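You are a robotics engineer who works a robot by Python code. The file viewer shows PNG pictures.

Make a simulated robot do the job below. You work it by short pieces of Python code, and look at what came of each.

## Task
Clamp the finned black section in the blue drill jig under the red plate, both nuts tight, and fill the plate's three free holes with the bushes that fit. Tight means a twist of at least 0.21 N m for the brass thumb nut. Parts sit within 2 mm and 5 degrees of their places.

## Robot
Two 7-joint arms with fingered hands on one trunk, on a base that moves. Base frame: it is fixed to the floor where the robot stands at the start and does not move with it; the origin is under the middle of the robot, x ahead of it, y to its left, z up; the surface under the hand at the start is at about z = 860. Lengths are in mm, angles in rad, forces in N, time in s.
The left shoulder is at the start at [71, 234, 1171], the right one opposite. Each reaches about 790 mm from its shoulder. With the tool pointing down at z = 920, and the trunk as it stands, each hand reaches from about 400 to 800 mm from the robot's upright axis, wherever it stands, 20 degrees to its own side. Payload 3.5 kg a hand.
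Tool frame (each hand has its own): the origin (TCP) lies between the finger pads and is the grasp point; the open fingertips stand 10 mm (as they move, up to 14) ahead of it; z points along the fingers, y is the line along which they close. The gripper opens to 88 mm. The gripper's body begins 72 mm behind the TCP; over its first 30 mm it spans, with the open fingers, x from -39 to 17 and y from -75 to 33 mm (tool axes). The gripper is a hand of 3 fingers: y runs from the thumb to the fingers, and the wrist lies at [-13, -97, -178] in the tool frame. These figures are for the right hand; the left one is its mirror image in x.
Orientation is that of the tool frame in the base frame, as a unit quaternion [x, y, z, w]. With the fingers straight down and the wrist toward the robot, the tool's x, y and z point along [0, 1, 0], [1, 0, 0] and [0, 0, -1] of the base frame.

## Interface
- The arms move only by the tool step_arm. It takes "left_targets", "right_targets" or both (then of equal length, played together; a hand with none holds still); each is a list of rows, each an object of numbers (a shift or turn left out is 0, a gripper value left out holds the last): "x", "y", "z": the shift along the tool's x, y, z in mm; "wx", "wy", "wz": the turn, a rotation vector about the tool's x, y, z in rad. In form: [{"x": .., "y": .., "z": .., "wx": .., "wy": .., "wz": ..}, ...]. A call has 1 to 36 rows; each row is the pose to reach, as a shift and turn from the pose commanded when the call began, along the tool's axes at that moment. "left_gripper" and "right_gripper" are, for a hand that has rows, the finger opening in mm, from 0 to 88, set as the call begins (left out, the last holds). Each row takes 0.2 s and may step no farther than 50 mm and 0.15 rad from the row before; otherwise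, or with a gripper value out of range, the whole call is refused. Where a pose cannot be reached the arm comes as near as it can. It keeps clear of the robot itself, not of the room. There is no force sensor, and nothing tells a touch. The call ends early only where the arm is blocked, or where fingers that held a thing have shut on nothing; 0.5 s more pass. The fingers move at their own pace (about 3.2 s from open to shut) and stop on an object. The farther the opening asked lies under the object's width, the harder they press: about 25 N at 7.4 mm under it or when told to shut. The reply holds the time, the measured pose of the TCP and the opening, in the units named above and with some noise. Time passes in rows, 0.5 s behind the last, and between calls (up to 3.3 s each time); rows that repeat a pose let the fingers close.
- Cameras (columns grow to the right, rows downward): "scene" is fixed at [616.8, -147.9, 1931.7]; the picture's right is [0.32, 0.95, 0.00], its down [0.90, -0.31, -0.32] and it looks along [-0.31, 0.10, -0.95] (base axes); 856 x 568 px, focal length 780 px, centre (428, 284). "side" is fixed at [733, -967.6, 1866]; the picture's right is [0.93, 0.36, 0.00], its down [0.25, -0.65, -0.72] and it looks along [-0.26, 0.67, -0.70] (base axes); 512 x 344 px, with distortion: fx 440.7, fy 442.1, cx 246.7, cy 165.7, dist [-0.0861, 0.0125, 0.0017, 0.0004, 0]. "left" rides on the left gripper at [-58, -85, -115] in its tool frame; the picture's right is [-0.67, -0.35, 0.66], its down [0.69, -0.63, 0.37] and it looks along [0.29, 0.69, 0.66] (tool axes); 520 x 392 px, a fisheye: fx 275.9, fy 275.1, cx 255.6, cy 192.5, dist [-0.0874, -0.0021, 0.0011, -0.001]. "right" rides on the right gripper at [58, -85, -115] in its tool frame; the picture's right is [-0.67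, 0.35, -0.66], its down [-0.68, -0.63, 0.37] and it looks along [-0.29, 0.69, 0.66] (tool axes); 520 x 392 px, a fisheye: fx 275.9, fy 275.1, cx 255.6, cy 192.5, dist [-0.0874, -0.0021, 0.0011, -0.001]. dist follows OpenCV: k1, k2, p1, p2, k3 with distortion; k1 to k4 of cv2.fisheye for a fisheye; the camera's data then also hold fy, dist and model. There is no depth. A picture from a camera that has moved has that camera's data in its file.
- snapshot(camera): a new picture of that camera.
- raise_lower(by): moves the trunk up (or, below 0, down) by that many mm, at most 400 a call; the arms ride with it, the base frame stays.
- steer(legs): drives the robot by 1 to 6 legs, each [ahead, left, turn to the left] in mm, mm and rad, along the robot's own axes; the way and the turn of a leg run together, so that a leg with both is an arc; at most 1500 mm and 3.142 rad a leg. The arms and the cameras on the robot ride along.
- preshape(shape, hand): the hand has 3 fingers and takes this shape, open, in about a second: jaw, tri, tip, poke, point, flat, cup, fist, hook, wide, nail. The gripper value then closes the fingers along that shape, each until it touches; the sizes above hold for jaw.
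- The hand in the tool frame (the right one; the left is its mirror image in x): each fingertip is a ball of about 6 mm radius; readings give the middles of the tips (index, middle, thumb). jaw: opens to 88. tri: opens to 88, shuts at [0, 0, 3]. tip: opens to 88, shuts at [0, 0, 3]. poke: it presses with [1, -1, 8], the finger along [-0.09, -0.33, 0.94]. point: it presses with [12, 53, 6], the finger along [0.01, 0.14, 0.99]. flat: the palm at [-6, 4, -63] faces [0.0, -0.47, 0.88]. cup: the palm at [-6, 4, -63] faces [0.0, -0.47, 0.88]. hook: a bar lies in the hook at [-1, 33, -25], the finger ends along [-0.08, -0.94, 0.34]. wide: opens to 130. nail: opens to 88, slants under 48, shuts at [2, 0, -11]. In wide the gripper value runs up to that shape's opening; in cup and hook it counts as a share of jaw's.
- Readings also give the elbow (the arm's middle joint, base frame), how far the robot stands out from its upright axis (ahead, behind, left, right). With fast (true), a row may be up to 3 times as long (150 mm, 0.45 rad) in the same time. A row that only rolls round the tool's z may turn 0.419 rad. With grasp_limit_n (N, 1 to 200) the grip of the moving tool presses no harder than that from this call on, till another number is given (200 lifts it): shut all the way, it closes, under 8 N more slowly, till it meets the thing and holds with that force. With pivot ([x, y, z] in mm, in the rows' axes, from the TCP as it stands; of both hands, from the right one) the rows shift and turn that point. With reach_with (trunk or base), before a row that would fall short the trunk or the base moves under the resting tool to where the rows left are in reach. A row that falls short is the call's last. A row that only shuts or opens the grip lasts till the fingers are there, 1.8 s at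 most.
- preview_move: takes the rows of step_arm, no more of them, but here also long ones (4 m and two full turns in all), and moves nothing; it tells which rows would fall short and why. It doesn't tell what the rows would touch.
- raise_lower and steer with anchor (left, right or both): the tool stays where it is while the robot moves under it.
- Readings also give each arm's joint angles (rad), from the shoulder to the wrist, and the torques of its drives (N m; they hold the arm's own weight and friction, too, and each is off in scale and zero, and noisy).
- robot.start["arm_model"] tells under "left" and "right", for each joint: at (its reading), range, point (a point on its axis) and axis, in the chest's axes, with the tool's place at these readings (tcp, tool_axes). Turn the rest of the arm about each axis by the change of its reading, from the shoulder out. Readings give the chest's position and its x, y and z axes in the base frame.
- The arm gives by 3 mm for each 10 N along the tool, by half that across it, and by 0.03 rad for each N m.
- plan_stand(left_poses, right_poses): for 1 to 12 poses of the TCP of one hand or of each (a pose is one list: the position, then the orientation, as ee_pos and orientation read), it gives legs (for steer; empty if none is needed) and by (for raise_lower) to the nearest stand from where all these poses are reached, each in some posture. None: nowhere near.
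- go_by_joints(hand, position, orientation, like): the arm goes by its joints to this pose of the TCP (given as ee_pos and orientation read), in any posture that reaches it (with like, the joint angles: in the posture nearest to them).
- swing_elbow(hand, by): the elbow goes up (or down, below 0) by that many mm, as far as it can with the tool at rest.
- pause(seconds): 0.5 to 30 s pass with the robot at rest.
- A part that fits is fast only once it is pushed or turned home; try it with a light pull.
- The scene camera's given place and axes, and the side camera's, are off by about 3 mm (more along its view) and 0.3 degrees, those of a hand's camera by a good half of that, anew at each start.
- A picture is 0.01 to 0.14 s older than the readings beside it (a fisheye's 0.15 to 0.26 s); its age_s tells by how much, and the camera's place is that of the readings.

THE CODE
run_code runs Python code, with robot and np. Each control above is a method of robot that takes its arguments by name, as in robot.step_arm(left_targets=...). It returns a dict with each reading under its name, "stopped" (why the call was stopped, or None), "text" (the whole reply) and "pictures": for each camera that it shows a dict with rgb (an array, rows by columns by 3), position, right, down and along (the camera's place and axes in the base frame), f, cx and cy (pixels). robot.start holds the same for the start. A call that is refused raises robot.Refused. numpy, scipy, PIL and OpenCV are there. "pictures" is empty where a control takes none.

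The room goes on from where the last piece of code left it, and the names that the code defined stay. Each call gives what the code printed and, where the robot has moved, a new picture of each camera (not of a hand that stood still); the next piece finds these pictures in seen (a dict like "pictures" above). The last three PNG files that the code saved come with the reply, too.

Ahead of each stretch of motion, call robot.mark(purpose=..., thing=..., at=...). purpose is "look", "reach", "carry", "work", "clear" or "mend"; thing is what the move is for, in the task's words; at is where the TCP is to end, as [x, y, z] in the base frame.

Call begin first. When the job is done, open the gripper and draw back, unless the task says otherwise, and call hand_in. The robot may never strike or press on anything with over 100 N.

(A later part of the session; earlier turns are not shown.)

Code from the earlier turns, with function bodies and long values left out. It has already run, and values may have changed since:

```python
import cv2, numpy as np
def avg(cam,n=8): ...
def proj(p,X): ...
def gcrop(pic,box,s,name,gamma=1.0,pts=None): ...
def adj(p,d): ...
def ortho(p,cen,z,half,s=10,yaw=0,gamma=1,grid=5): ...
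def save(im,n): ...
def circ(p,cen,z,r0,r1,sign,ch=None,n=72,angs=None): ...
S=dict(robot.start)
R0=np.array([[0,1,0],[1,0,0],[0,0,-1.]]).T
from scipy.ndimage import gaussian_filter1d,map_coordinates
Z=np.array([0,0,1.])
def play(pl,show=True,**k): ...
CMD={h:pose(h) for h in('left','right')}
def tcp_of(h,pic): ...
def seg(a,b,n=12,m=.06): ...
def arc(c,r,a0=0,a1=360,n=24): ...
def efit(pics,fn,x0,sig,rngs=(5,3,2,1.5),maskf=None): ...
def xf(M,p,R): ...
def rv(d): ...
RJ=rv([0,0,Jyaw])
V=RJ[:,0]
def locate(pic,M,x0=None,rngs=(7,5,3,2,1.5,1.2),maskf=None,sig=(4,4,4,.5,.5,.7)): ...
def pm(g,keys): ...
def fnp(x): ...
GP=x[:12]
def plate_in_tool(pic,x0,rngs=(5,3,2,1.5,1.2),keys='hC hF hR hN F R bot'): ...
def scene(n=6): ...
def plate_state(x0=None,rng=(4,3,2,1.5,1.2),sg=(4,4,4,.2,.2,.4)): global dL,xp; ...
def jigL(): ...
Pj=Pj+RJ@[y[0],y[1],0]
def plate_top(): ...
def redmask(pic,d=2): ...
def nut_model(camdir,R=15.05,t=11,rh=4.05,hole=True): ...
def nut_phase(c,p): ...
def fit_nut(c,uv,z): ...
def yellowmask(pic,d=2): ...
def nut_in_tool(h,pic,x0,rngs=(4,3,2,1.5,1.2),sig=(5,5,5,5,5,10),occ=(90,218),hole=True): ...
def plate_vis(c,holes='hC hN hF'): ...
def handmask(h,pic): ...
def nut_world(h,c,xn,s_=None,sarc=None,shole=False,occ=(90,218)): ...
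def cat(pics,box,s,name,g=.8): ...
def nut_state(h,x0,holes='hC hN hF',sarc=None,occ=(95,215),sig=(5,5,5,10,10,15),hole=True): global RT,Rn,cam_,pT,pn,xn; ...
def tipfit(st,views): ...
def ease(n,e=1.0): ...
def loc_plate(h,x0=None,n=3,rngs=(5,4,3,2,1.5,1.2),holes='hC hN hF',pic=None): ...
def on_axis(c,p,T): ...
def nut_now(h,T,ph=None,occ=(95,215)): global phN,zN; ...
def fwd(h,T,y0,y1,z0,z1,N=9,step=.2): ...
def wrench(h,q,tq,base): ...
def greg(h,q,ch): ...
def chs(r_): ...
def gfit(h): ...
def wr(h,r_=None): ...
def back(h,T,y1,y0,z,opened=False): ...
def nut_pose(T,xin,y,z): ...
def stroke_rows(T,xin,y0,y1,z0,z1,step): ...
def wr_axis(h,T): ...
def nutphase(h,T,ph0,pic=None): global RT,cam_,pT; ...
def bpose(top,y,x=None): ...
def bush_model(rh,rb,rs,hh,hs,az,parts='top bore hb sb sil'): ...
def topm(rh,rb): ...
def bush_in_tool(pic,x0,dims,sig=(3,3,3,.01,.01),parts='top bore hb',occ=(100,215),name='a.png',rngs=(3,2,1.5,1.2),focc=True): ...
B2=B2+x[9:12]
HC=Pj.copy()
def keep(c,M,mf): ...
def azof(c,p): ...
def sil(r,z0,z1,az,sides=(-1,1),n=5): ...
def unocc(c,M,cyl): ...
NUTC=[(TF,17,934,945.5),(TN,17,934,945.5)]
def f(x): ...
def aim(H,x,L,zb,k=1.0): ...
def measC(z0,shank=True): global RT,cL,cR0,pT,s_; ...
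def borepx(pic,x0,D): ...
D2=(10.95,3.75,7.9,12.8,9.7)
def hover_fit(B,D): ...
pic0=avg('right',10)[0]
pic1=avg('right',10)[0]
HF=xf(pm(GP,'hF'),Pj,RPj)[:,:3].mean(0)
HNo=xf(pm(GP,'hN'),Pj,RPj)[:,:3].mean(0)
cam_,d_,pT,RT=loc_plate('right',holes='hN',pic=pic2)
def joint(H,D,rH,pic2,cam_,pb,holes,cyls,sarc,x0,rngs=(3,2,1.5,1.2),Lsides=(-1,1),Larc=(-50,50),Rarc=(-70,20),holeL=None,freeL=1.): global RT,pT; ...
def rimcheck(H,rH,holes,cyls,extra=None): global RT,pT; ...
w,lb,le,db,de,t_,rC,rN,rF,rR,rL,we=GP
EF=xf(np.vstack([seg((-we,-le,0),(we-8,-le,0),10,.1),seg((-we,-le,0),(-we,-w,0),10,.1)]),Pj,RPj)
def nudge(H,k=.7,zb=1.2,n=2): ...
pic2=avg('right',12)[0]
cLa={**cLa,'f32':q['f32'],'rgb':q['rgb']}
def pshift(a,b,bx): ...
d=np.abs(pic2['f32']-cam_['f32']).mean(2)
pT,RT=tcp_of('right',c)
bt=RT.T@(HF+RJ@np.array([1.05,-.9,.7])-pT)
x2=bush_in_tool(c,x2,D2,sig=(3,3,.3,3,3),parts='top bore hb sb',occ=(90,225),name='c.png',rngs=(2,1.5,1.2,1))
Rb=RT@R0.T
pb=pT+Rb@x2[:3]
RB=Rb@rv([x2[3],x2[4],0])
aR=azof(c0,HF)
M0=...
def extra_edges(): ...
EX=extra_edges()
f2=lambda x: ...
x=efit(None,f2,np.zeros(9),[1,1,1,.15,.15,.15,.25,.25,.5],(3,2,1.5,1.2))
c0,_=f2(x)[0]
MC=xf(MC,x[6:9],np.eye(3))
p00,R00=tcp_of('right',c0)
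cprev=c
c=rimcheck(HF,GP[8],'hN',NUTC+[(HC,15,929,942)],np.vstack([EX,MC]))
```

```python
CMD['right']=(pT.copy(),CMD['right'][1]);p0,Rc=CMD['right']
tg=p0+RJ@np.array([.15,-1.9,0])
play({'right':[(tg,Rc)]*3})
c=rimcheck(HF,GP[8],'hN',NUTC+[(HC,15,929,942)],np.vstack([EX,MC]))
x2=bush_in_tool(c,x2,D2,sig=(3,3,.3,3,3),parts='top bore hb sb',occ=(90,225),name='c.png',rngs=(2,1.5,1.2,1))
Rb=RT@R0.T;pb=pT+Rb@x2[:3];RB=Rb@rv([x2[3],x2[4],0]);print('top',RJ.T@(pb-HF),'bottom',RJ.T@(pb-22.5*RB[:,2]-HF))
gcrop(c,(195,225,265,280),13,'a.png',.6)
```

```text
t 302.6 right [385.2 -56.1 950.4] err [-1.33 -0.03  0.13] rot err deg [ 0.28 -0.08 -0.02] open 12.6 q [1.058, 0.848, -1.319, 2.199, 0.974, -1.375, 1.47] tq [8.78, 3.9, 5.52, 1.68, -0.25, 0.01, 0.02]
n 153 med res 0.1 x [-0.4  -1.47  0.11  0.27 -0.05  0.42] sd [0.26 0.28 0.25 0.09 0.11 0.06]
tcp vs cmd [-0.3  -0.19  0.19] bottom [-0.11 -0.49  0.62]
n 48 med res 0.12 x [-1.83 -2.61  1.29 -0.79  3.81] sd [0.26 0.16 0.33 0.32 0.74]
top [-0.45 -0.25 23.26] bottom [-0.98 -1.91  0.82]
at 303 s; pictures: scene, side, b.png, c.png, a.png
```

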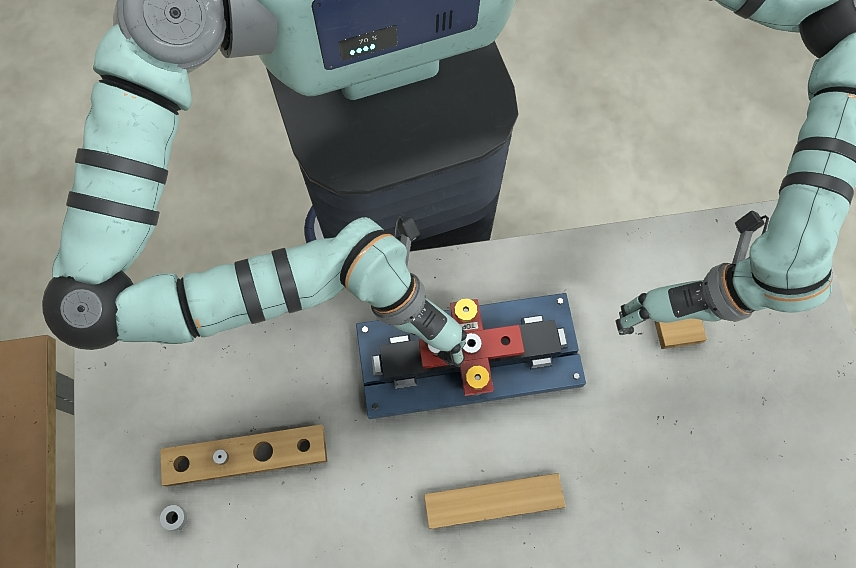

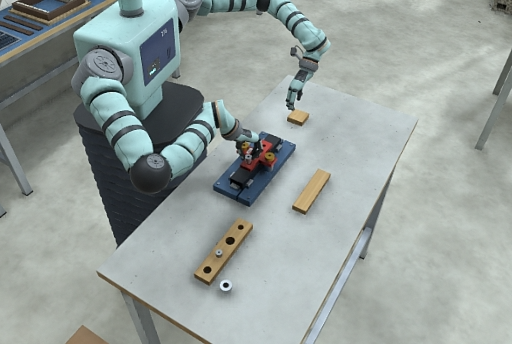

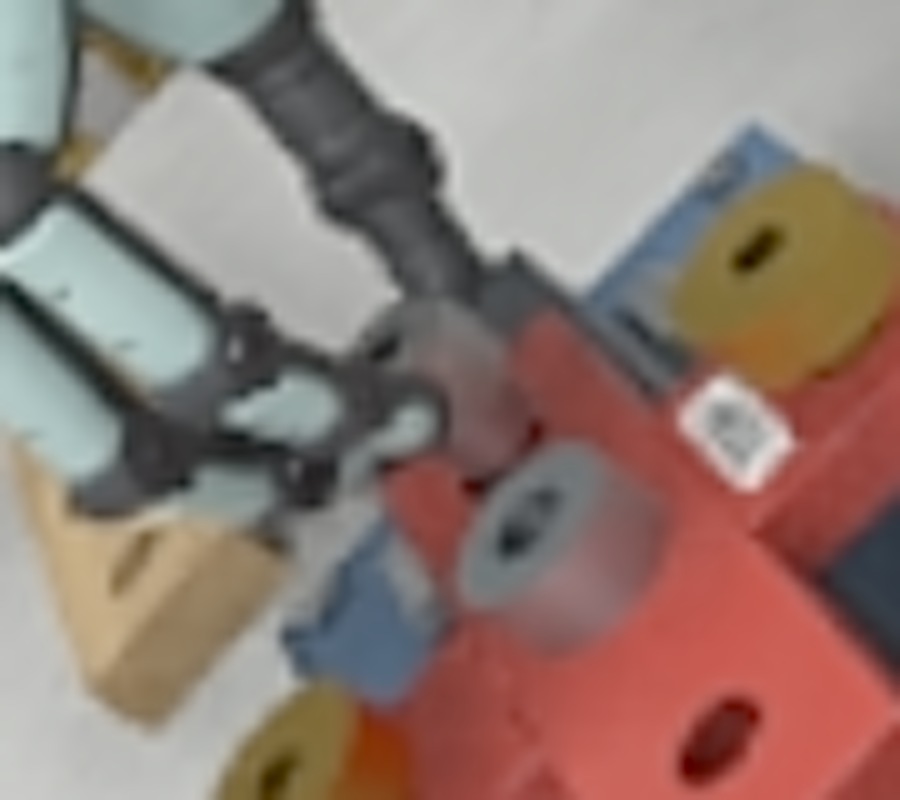

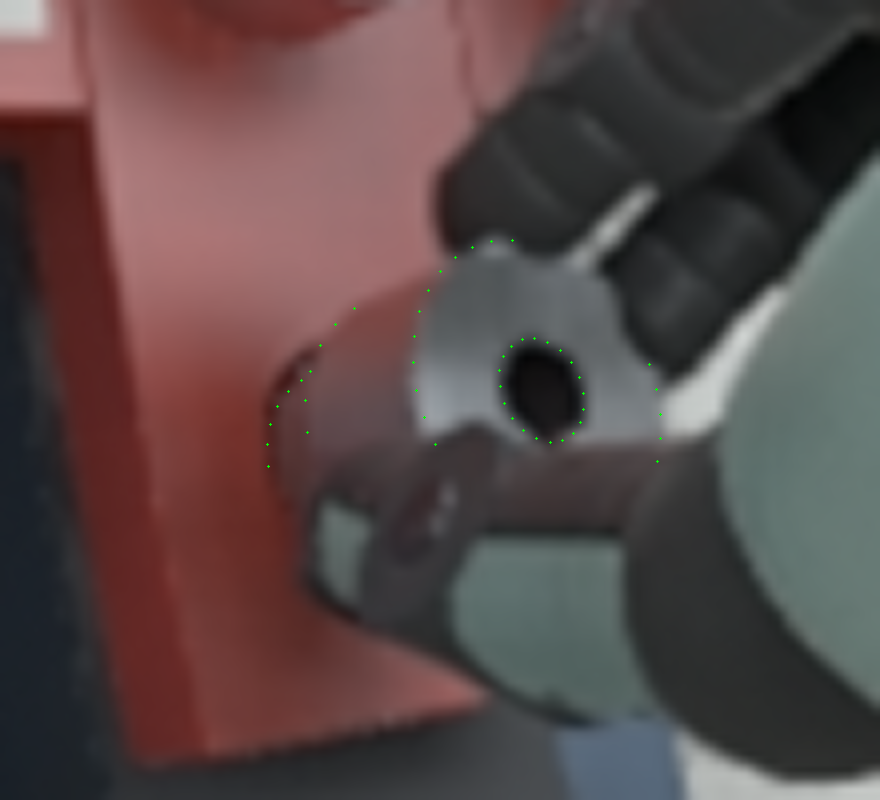

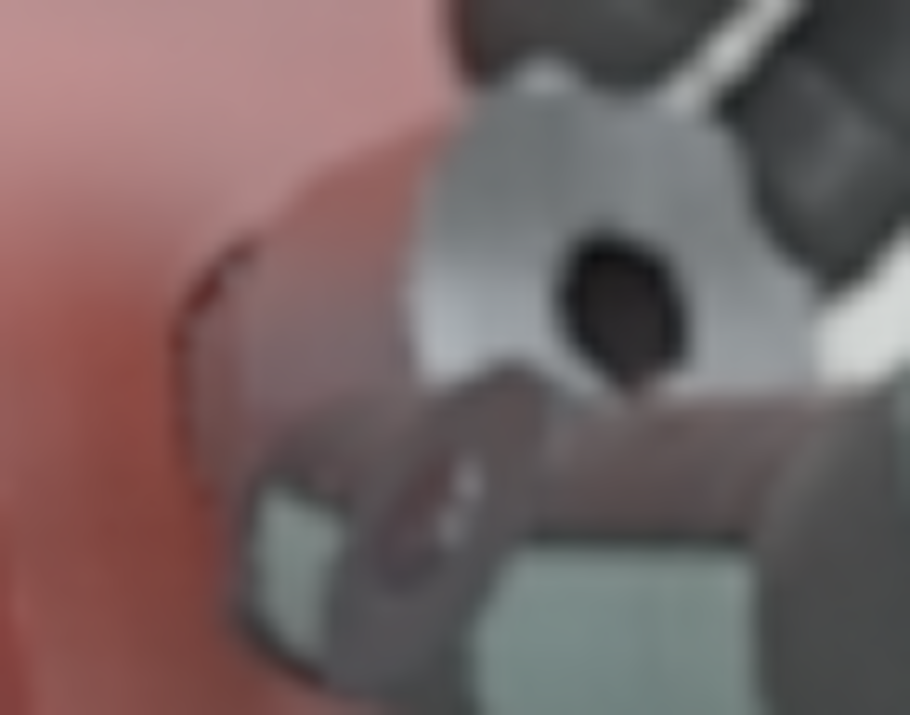

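```python
Mall=np.vstack([M0[:-14],EX,MC])
def reloc(pic,pos):
    q=dict(pic);q['position']=pos;return locate(q,Mall,None,(4,3,2,1.5,1.2),sig=(2,2,2,.15,.15,.15))[0]
cC=reloc(pic2,c['position']);cD=reloc(cprev,cprev['position'])
ims=[]
for q in (c0,cC,cD,c):
    p_,R_=tcp_of('right',q);print(RJ.T@(p_+R_@bt-HF))
    im=ortho(q,HF,HF[2],12,s=18,yaw=np.radians(-10.27),gamma=.6,grid=0)
    for th in np.radians(np.arange(0,360,15)): cv2.circle(im,(int((12+8.27*np.sin(th))*18),int((12+8.27*np.cos(th))*18)),1,(0,255,0),-1)
    ims.append(im)
    g=[]
    for th in np.arange(120,231,15):
        rr=np.arange(4.5,11,.05);d=RJ@[np.cos(np.radians(th)),np.sin(np.radians(th)),0];uv=proj(q,HF+np.outer(rr,d))-.5
        v=map_coordinates(q['f32'][...,0],[uv[:,1],uv[:,0]],order=3);bg=np.interp(rr,[5.5,10.2],[v[20],v[114]]);g.append(((1-v/bg)[20:114]).sum()*.05)
    print(np.round(g,2))
save(np.vstack([np.hstack(ims[:2]),np.hstack(ims[2:])]),'a.png')
```

```text
n 153 med res 0.1 x [ 1.53 -0.2  -0.33  0.18  0.06  0.24] sd [0.29 0.27 0.26 0.09 0.13 0.06]
n 153 med res 0.1 x [ 0.44 -0.7  -0.26  0.16  0.03  0.2 ] sd [0.27 0.28 0.26 0.09 0.12 0.07]
[1.21 0.38 3.99]
[1.53 1.58 1.14 1.14 1.04 1.42 1.44 1.28]
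[ 1.5  -0.87  0.3 ]
[1.25 1.3  1.28 1.05 0.92 0.94 0.8  0.66]
[-0.07  1.6   0.46]
[0.18 0.14 0.11 0.19 0.42 0.63 0.65 0.72]
[-0.11 -0.49  0.62]
[0.63 0.68 0.48 0.34 0.26 0.36 0.32 0.57]
at 303 s; pictures: a.png
```

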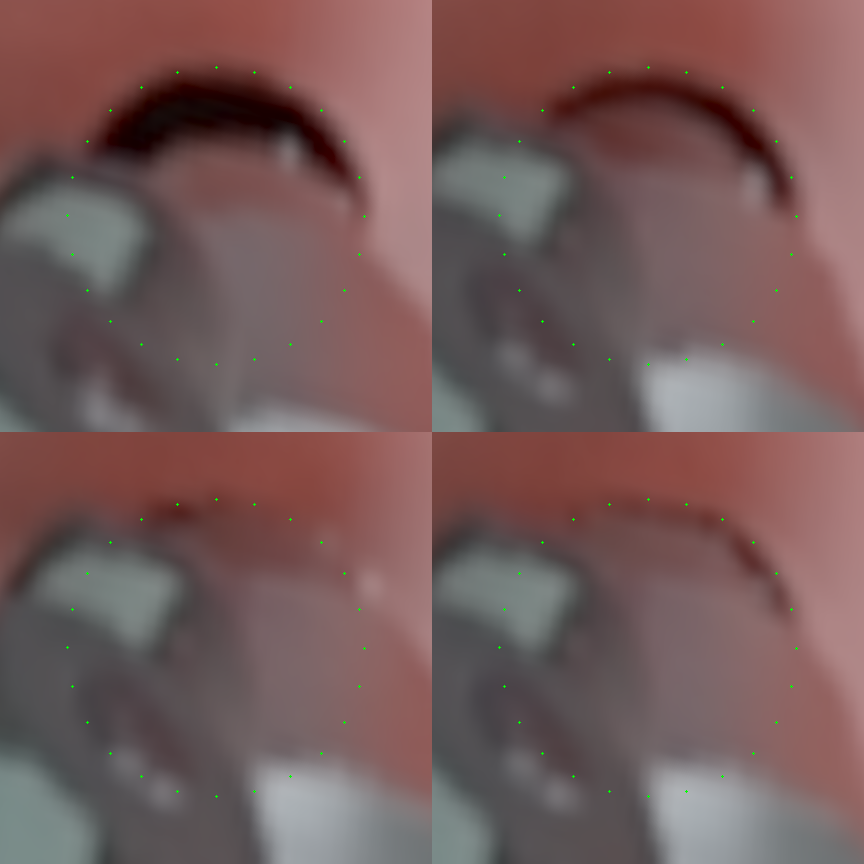

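```python
b0=borepx(c,x2,D2)
CMD['right']=(pT.copy(),CMD['right'][1]);p0,Rc=CMD['right'];p0=p0+RJ@np.array([.4,.45,0])
play({'right':[(p0-d*Z,Rc) for d in (0.1,1.0,2.2,3.4,3.6)]})
c=rimcheck(HF,GP[8],'hN',NUTC+[(HC,15,929,942)],np.vstack([EX,MC]))
b1=borepx(c,x2,D2);print(wr('right')[0],S['right_fingertips'])
```

```text
n 26 med res 0.15 x [-1.86 -2.68  1.25] sd [0.15 0.11 0.21]
t 303.7 right [386.5 -54.7 948.1] err [-0.2   1.19  1.23] rot err deg [ 0.28 -0.08 -0.02] open 12.6 q [1.054, 0.845, -1.321, 2.19, 0.965, -1.368, 1.466] tq [7.79, 4.31, 4.27, 1.74, 0.15, 0.06, 0.03]
n 135 med res 0.1 x [ 0.24 -0.46  1.52  0.13  0.    0.2 ] sd [0.28 0.37 0.27 0.12 0.12 0.08]
tcp vs cmd [0.25 0.15 1.52] bottom [ 0.51  0.09 -1.45]
n 26 med res 0.13 x [-1.84 -3.1   1.54] sd [0.15 0.13 0.23]
[ 0.84 -0.28  3.26  0.02 -0.01  0.01] [[4.7, 11.1, 2.9], [-9.2, 11.7, 3.7], [0.3, -15.9, 2.7]]
at 304 s; pictures: scene, side, a.png, c.png, b.png
```

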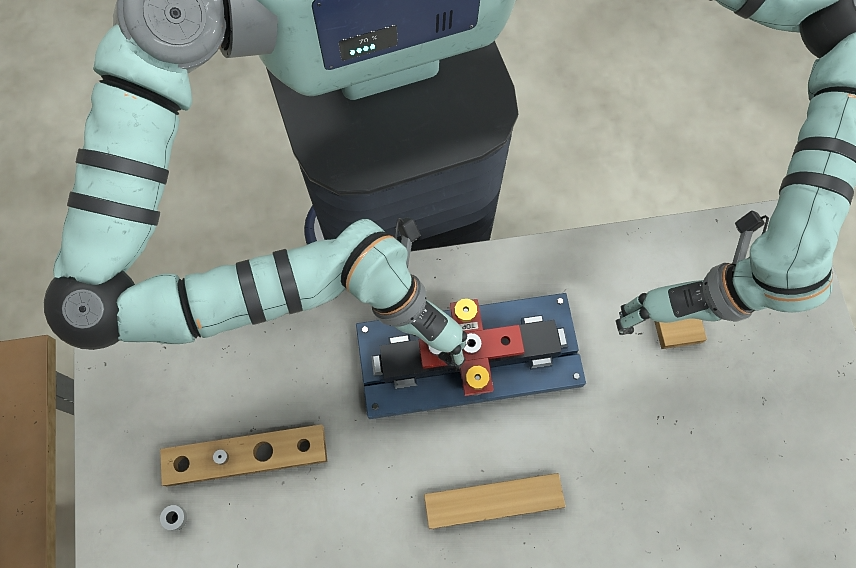

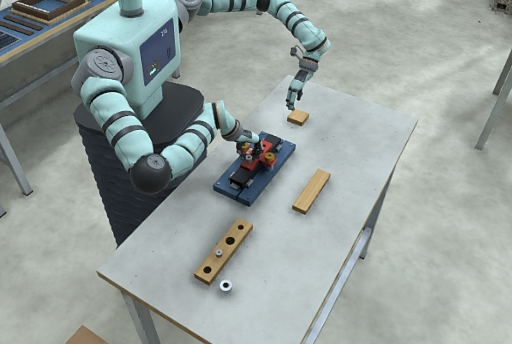

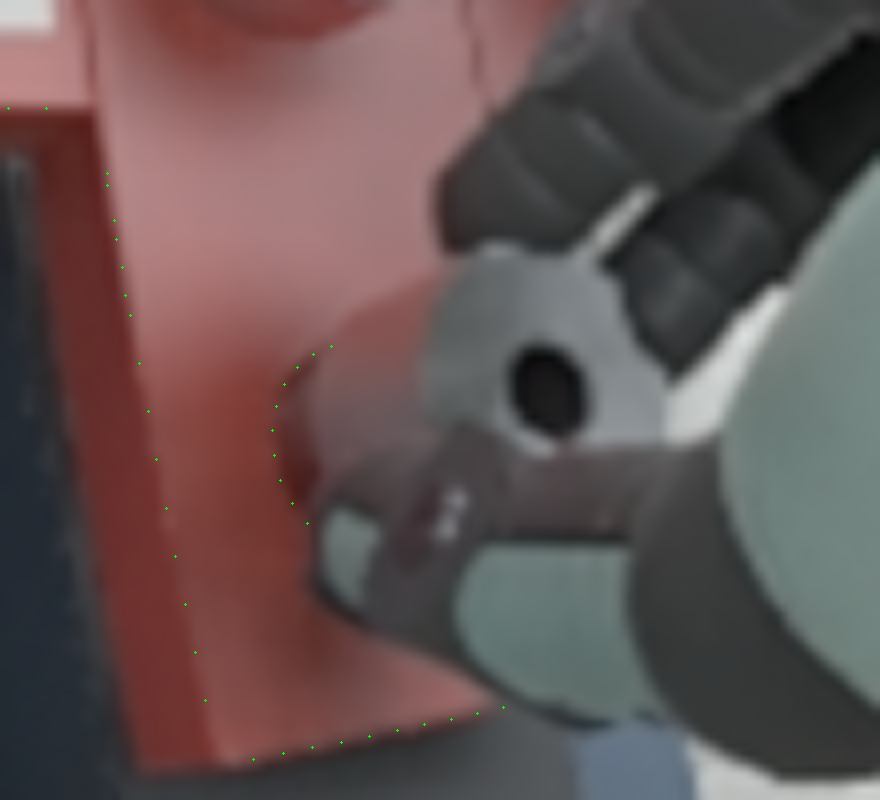

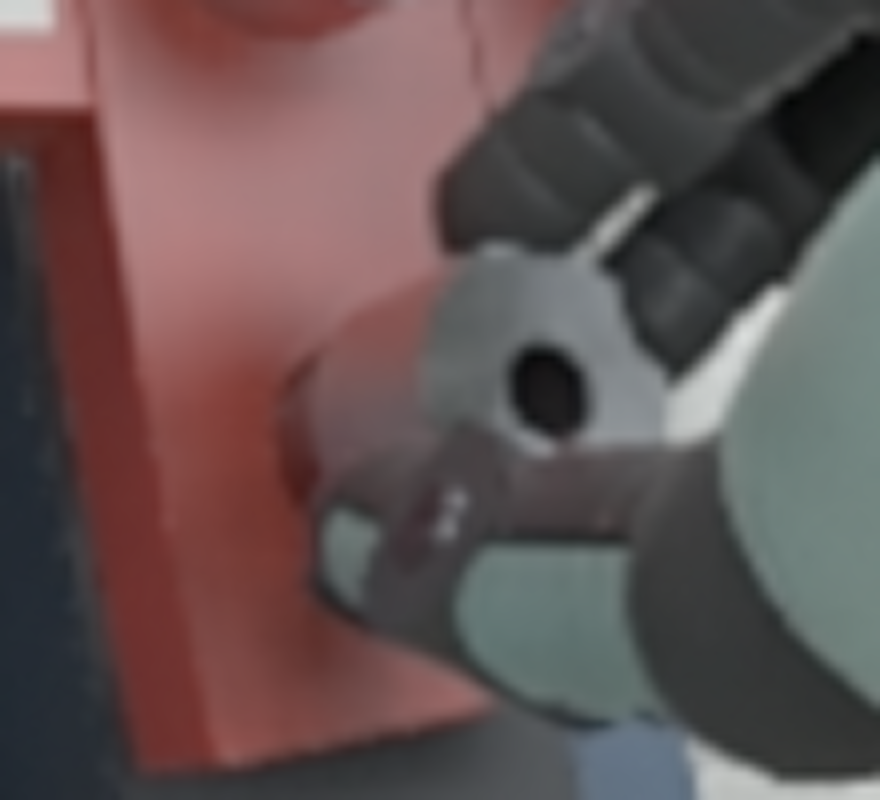

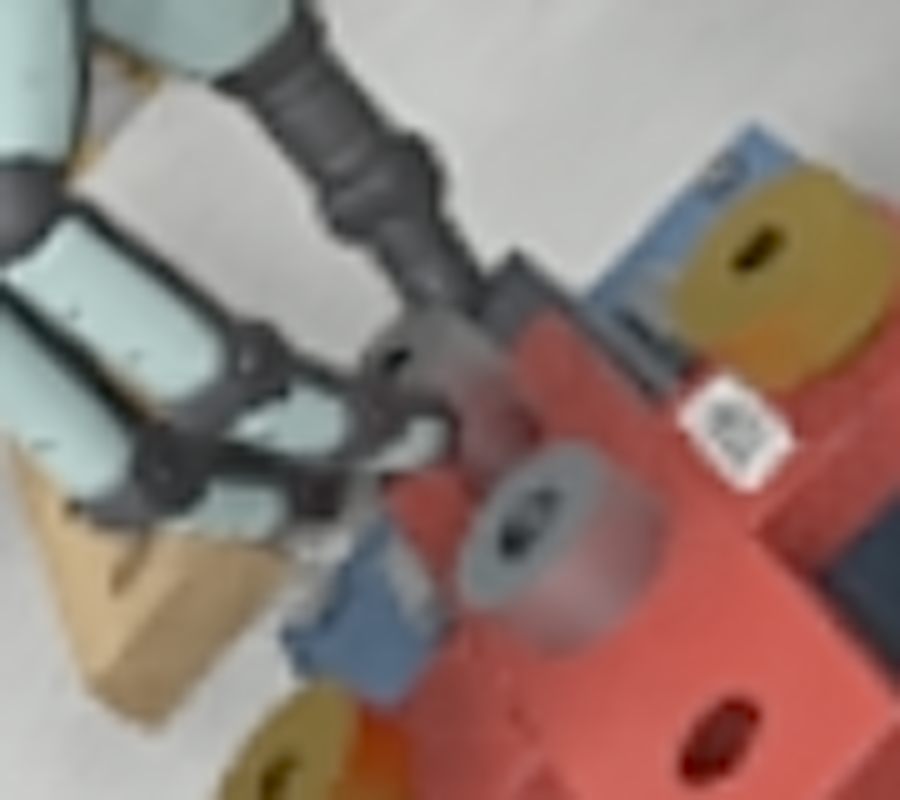

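```python
p0,Rc=CMD['right']
play({'right':[(p0-d*Z+s*V,Rc) for d,s in ((.4,.15),(.8,.3),(.8,.3),(.8,.3))]})
c=rimcheck(HF,GP[8],'hN',NUTC+[(HC,15,929,942)],np.vstack([EX,MC]))
b1=borepx(c,x2,D2);print(wr('right')[0],S['right_fingertips'])
x3=bush_in_tool(c,x2,D2,sig=(3,3,1,3,3),parts='top bore hb',occ=(90,225),name='a.png',rngs=(2,1.5,1.2,1))
Rb=RT@R0.T;pb=pT+Rb@x3[:3];RB=Rb@rv([x3[3],x3[4],0]);print('top',RJ.T@(pb-HF),'bottom',RJ.T@(pb-22.5*RB[:,2]-HF))
```

```text
t 304.6 right [386.7 -54.7 947.7] err [-0.3   1.24  1.63] rot err deg [ 0.28 -0.08 -0.02] open 12.8 q [1.052, 0.843, -1.321, 2.189, 0.963, -1.368, 1.464] tq [7.23, 4.18, 3.78, 1.64, 0.23, 0.06, 0.01]
n 135 med res 0.11 x [ 0.04 -0.18  1.76  0.09  0.02  0.14] sd [0.27 0.36 0.28 0.11 0.13 0.08]
tcp vs cmd [0.   0.25 1.73] bottom [ 0.55  0.12 -2.03]
n 26 med res 0.2 x [-1.81 -3.18  2.28] sd [0.15 0.14 0.24]
[ 0.77 -0.5   4.73  0.02 -0.   -0.01] [[5.2, 10.5, 3.2], [-9.2, 11.7, 3.7], [0.3, -15.9, 2.7]]
n 43 med res 0.11 x [-2.07 -2.86  2.76 -0.09  2.97] sd [0.46 0.3  0.63 0.5  0.78]
top [ 0.19  0.12 22.08] bottom [-0.31 -1.19 -0.37]
at 305 s; pictures: scene, side, c.png, b.png, a.png
```

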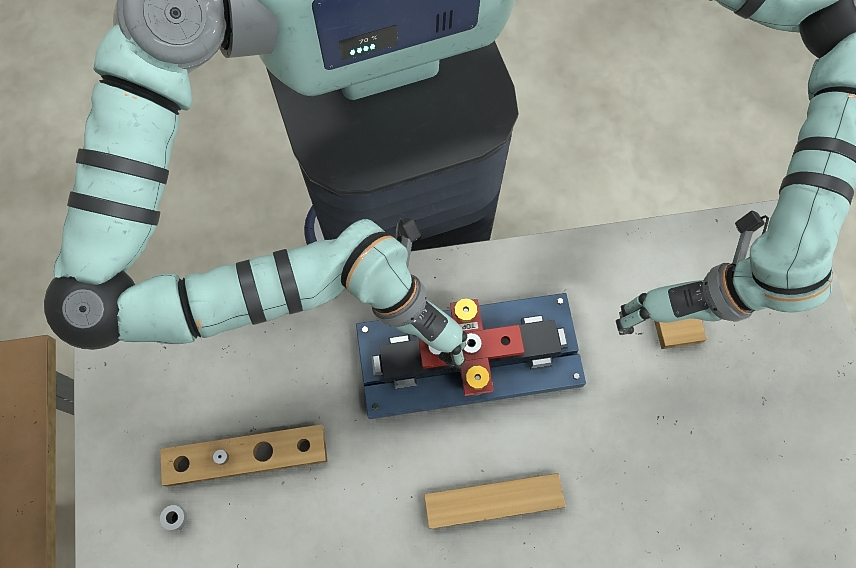

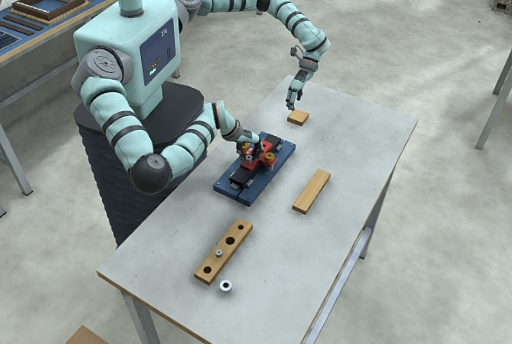

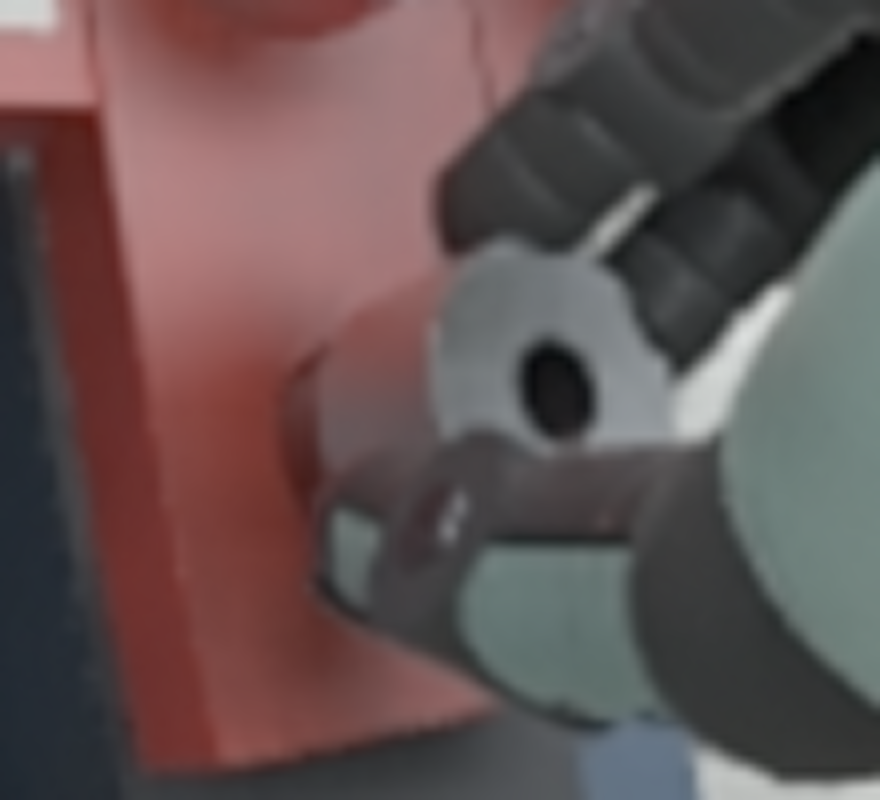

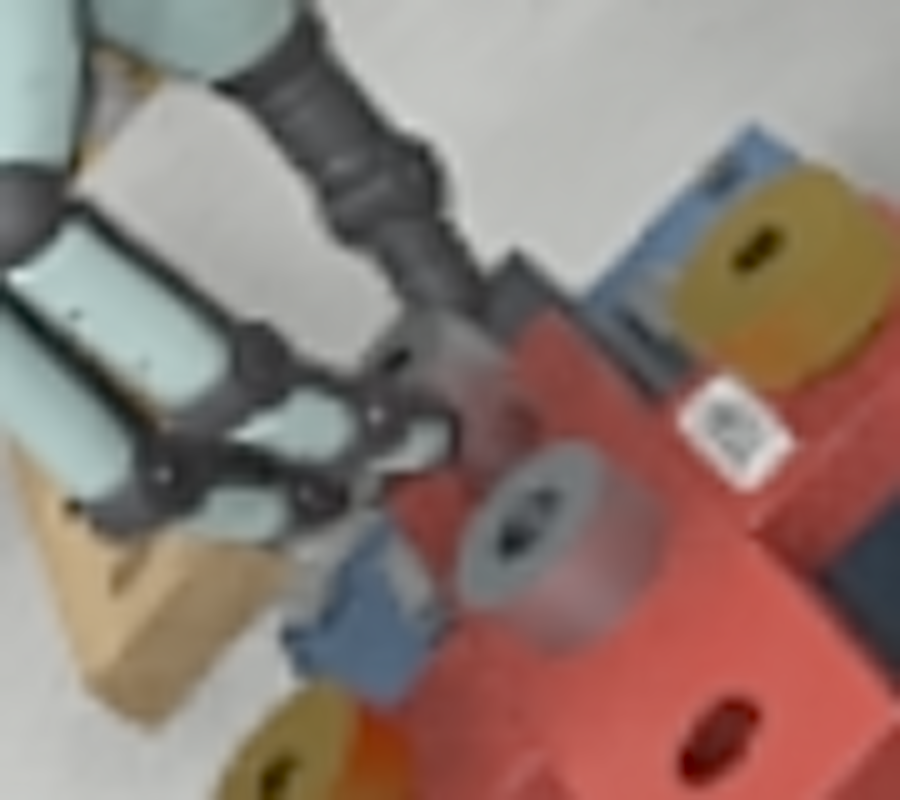

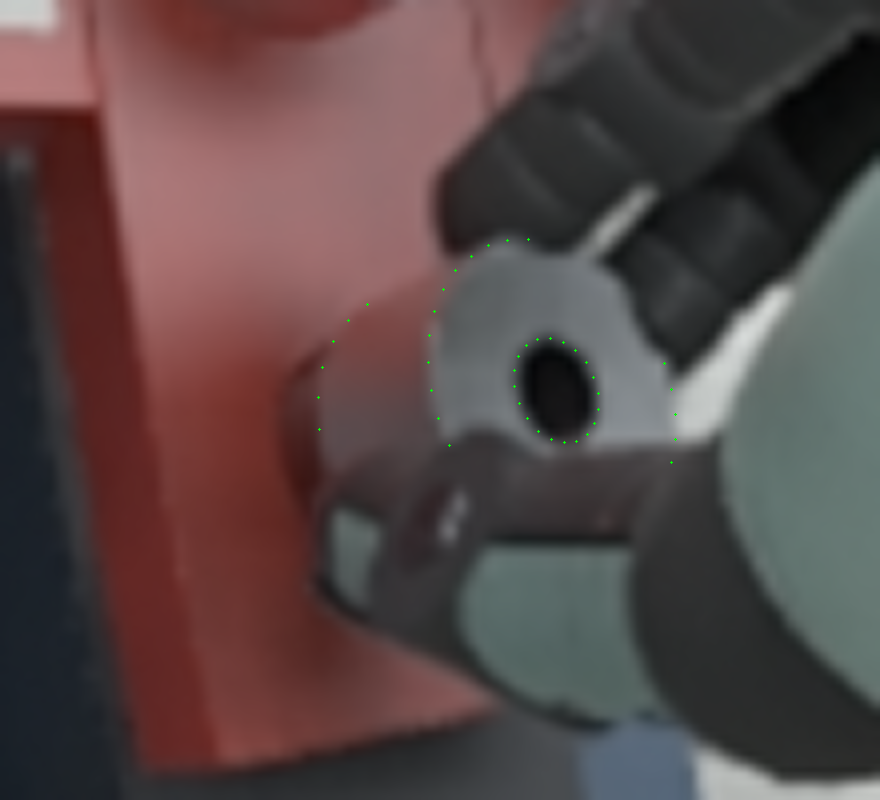

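```python
cF=avg('right',30)[0];cF={**c,'f32':cF['f32'],'rgb':cF['rgb']}
def oview(q,H,r,lo=30,hi=170):
    im=ortho(q,H,H[2],12,s=36,yaw=np.radians(-10.27),gamma=1,grid=0).astype(np.float32);im=np.clip((im-lo)/(hi-lo)*255,0,255).astype(np.uint8).copy()
    for th in np.radians(np.arange(0,360,15)): cv2.circle(im,(int((12+r*np.sin(th))*36),int((12+r*np.cos(th))*36)),2,(0,255,0),-1)
    return im
save(oview(cF,HF,8.27),'a.png')
q=avg('left',30)[0];cLa={**cLa,'f32':q['f32'],'rgb':q['rgb']}
def vview(q,H,half=22,s=18,zc=10,pts=None):
    a=np.radians(azof(q,H));rgt=np.array([-np.sin(a),np.cos(a),0]);u=(np.arange(2*half*s)+.5)/s-half
    W=H+zc*Z+u[None,:,None]*rgt-u[:,None,None]*Z;uv=proj(q,W.reshape(-1,3)).reshape(len(u),len(u),2).astype(np.float32)-.5
    im=np.clip((cv2.remap(q['f32'],uv[...,0],uv[...,1],cv2.INTER_CUBIC)-30)/150*255,0,255).astype(np.uint8).copy()
    for x_ in pts or []:
        for z_ in np.arange(-4,26,2): cv2.circle(im,(int((x_+half)*s),int((zc+half-z_)*s)),1,(0,255,0),-1)
    return im
save(vview(cLa,HF,pts=[-11,-8.27,0,8.27,11]),'b.png')
s_=scene(20);print(circ(s_,B2,882.5,6,11,1),circ(s_,(431,-317),882.5,9,15,1),circ(s_,(411,-423),882.5,8,14,1),circ(s_,HNo,928.56,4,9,1))
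im=ortho(s_,HF,HF[2]+22.2,16,s=26,yaw=np.radians(-10.27),gamma=1,grid=0)
for th in np.radians(np.arange(0,360,10)): cv2.circle(im,(int((16+11*np.sin(th))*26),int((16+11*np.cos(th))*26)),2,(0,255,0),-1)
save(im,'c.png')
```

```text
(array([ 440.5 , -265.06]), np.float64(17.2), 0.12) (array([ 430.9 , -318.02]), np.float64(26.2), 0.14) (array([ 411.56, -423.94]), np.float64(21.05), 0.16) (array([403.61,  30.82]), np.float64(12.63), 0.12)
at 305 s; pictures: a.png, b.png, c.png
```

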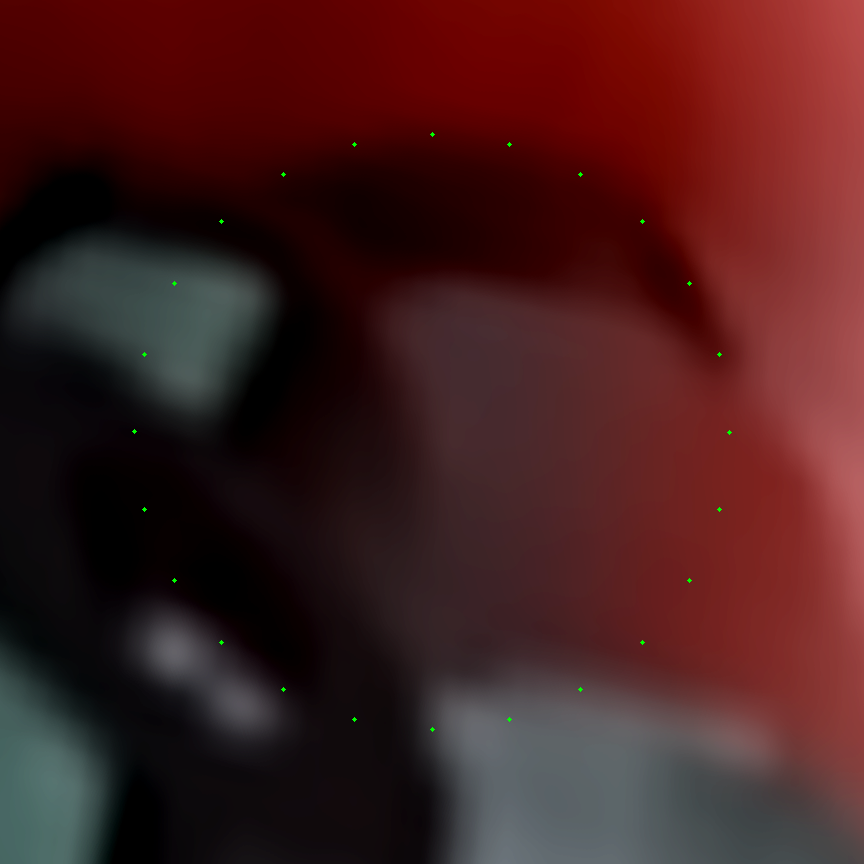

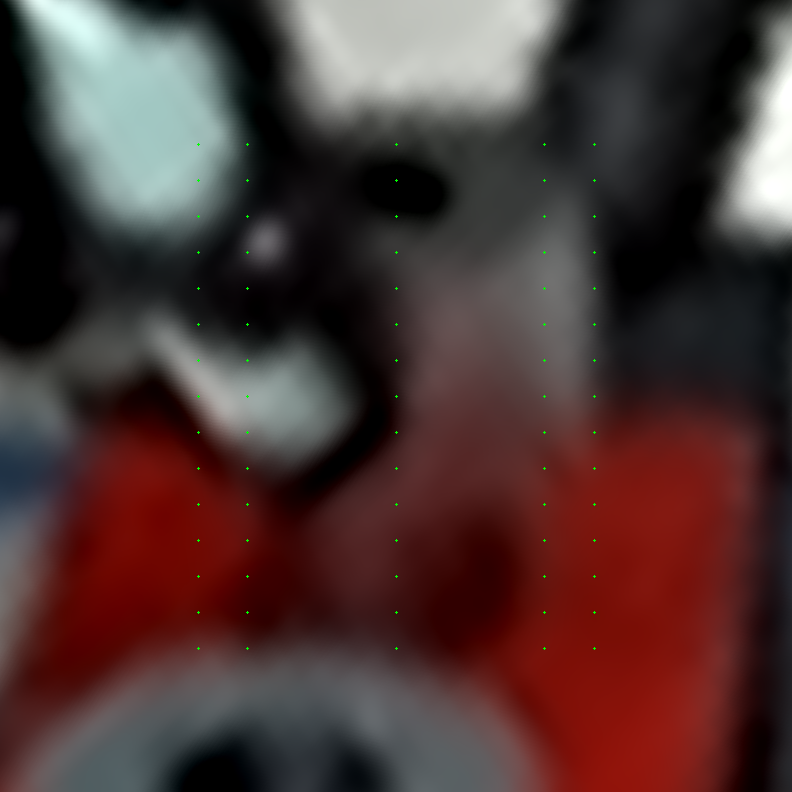

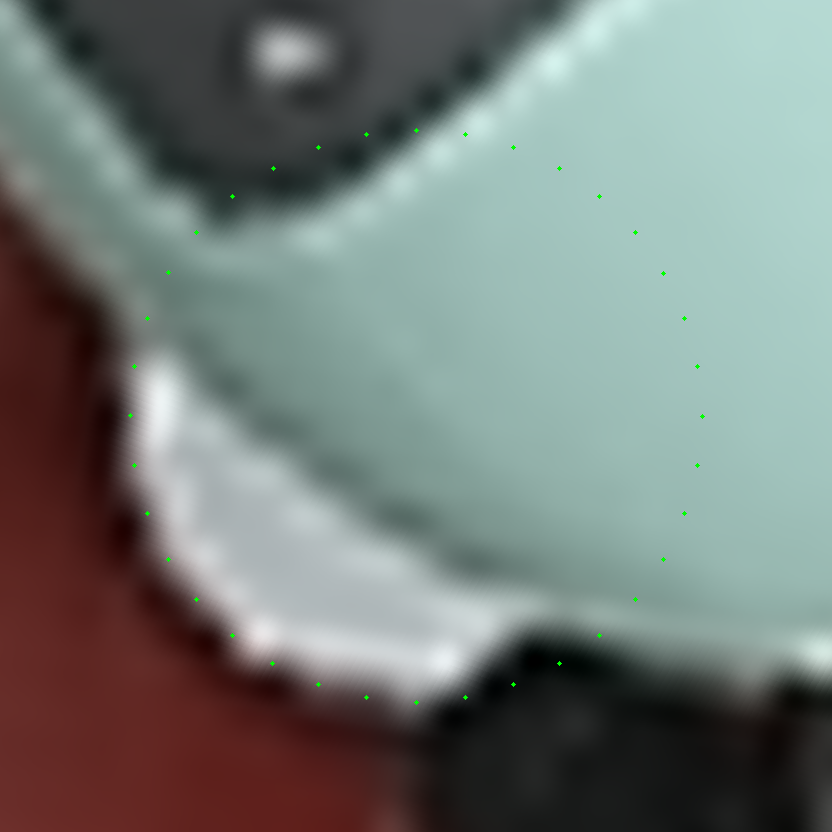

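```python
p0,Rc=CMD['right']
play({'right':[(p0+RJ@np.array(d),Rc) for d in ((0,.2,1.9),(-.1,.7,2.1),(-.15,.85,1.2),(-.15,.85,0),(-.15,.7,-.6),(-.15,.7,-.6))]})
c=rimcheck(HF,GP[8],'hN',NUTC+[(HC,15,929,942)],np.vstack([EX,MC]))
print(wr('right')[0],S['right_fingertips'])
x3=bush_in_tool(c,x3,D2,sig=(3,3,1,3,3),parts='top bore hb',occ=(90,225),name='b.png',rngs=(2,1.5,1.2,1))
Rb=RT@R0.T;pb=pT+Rb@x3[:3];RB=Rb@rv([x3[3],x3[4],0]);print('top',RJ.T@(pb-HF),'bottom',RJ.T@(pb-22.5*RB[:,2]-HF))
save(oview(c,HF,8.27,10,150),'a.png')
```

```text
t 305.9 right [384.3 -54.6 947.5] err [-2.67  0.63  2.03] rot err deg [ 0.28 -0.08 -0.02] open 12.8 q [1.052, 0.841, -1.321, 2.187, 0.963, -1.368, 1.464] tq [7.15, 3.56, 3.43, 1.65, 0.34, 0.11, 0.02]
n 135 med res 0.1 x [-0.02 -0.42  2.48  0.04  0.01  0.25] sd [0.27 0.31 0.26 0.1  0.12 0.07]
tcp vs cmd [-0.05  0.09  2.46] bottom [ 0.36  0.67 -1.91]
[ 1.03 -0.91  5.62  0.03  0.    0.  ] [[5.2, 10.5, 3.2], [-9.2, 11.7, 3.7], [-0.2, -16.0, 2.5]]
n 43 med res 0.11 x [-1.94 -3.07  2.55 -0.71  3.85] sd [0.42 0.27 0.58 0.5  0.92]
top [ 0.27  0.61 22.  ] bottom [-0.31 -1.11 -0.43]
at 306 s; pictures: scene, side, c.png, b.png, a.png
```

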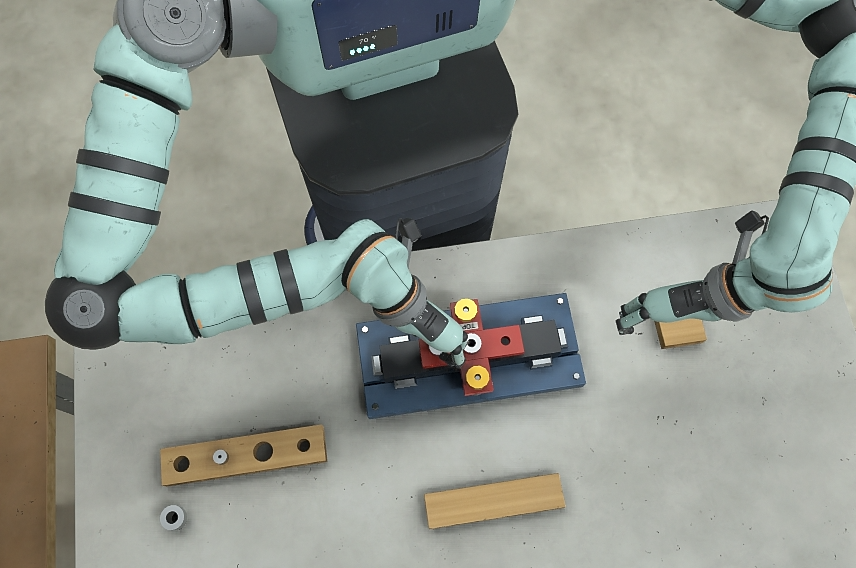

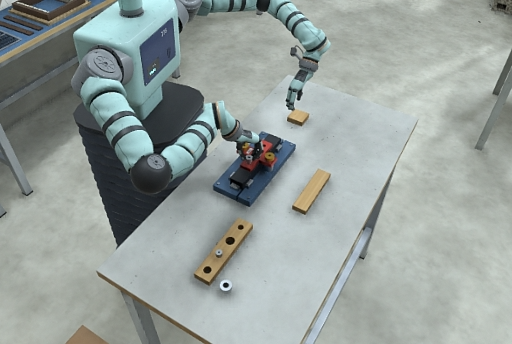

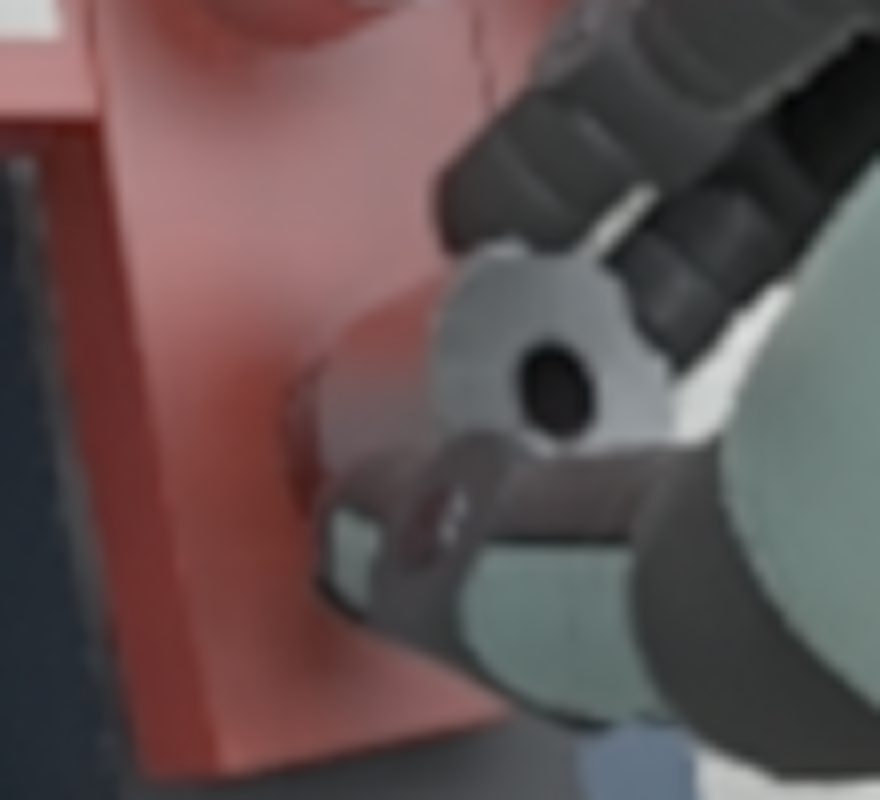

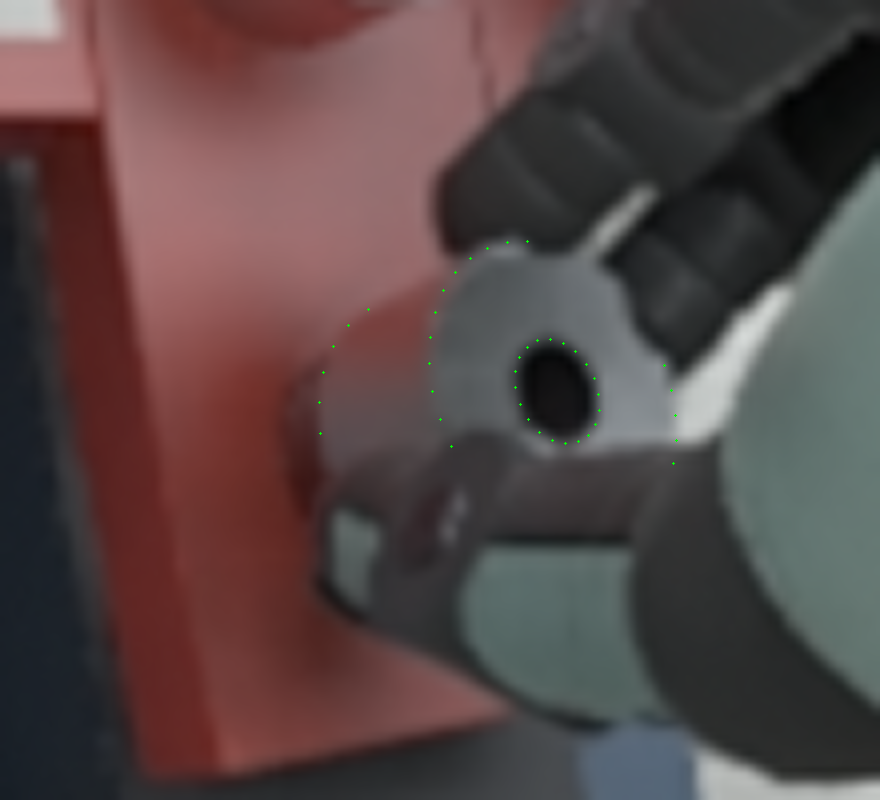

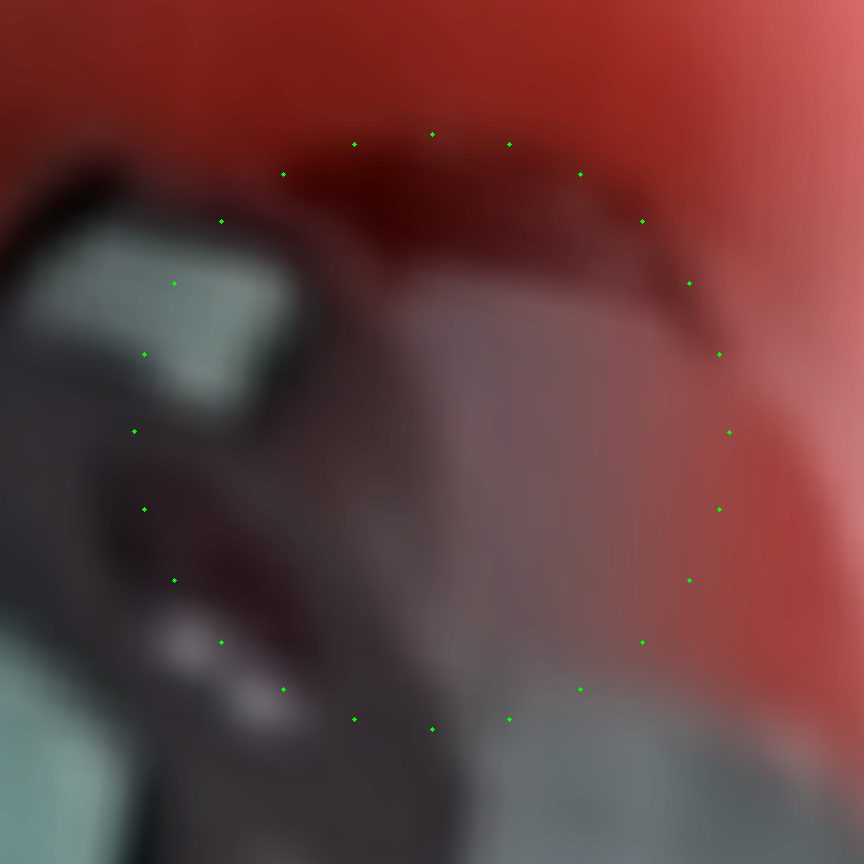

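```python
q=avg('right',30)[0];cG={**c,'f32':q['f32'],'rgb':q['rgb']}
import matplotlib
for nm,q in (('C',cC),('D',cD),('F',cF),('G',cG)):
    print(nm)
    for th in (112,125,140,160,180):
        rr=np.arange(5,10.6,.5);d=RJ@[np.cos(np.radians(th)),np.sin(np.radians(th)),0];uv=proj(q,HF+np.outer(rr,d))-.5
        print(th,np.round(map_coordinates(q['f32'].mean(2),[uv[:,1],uv[:,0]],order=3)).astype(int))
ims=[]
for q in (c0,cC,cD,cG):
    a=cv2.resize(q['f32'][222:272,200:265],None,fx=9,fy=9,interpolation=cv2.INTER_CUBIC);ims.append(np.clip((a-30)/140*255,0,255).astype(np.uint8))
save(np.vstack([np.hstack(ims[:2]),np.hstack(ims[2:])]),'a.png')
```

```text
Traceback (most recent call last):
  File "code111", line 2, in <module>
    import matplotlib
ModuleNotFoundError: No module named 'matplotlib'
at 306 s; pictures: none, as the robot has not moved
```

```python
for nm,q in (('C',cC),('D',cD),('F',cF),('G',cG)):
    print(nm)
    for th in (112,125,140,160,180):
        rr=np.arange(5,10.6,.5);d=RJ@[np.cos(np.radians(th)),np.sin(np.radians(th)),0];uv=proj(q,HF+np.outer(rr,d))-.5
        print(th,np.round(map_coordinates(q['f32'].mean(2),[uv[:,1],uv[:,0]],order=3)).astype(int))
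ims=[]
for q in (c0,cC,cD,cG):
    a=cv2.resize(q['f32'][222:272,200:265],None,fx=9,fy=9,interpolation=cv2.INTER_CUBIC);ims.append(np.clip((a-30)/140*255,0,255).astype(np.uint8))
save(np.vstack([np.hstack(ims[:2]),np.hstack(ims[2:])]),'a.png')
```

```text
C
112 [58 57 62 53 28 14 34 62 79 86 86 86]
125 [50 44 29 14  6 13 34 60 75 76 75 75]
140 [47 41 29 15  6 12 31 49 58 62 64 65]
160 [41 35 25 14  9 17 32 43 50 52 52 53]
180 [35 32 25 17 11 16 31 41 48 50 50 50]
D
112 [61 63 65 66 66 65 63 73 89 93 84 78]
125 [61 61 59 57 54 53 54 56 59 60 62 64]
140 [54 48 44 43 44 46 48 50 51 50 50 52]
160 [40 38 38 39 39 39 40 43 47 49 50 50]
180 [39 36 34 33 33 31 32 37 42 46 48 47]
F
112 [63 63 64 64 59 49 44 55 68 72 74 75]
125 [63 61 56 51 45 36 34 45 59 63 64 66]
140 [51 45 43 43 43 41 40 42 46 50 52 55]
160 [35 32 32 33 33 35 38 43 46 48 48 49]
180 [28 25 25 26 28 30 34 41 45 47 47 48]
G
112 [66 66 66 66 62 55 53 61 68 71 72 72]
125 [66 65 61 55 50 45 45 51 57 59 61 63]
140 [57 48 44 43 44 43 40 41 46 49 52 53]
160 [38 34 34 35 36 36 37 40 45 48 49 49]
180 [31 27 26 27 29 33 38 43 45 46 47 48]
at 306 s; pictures: a.png
```

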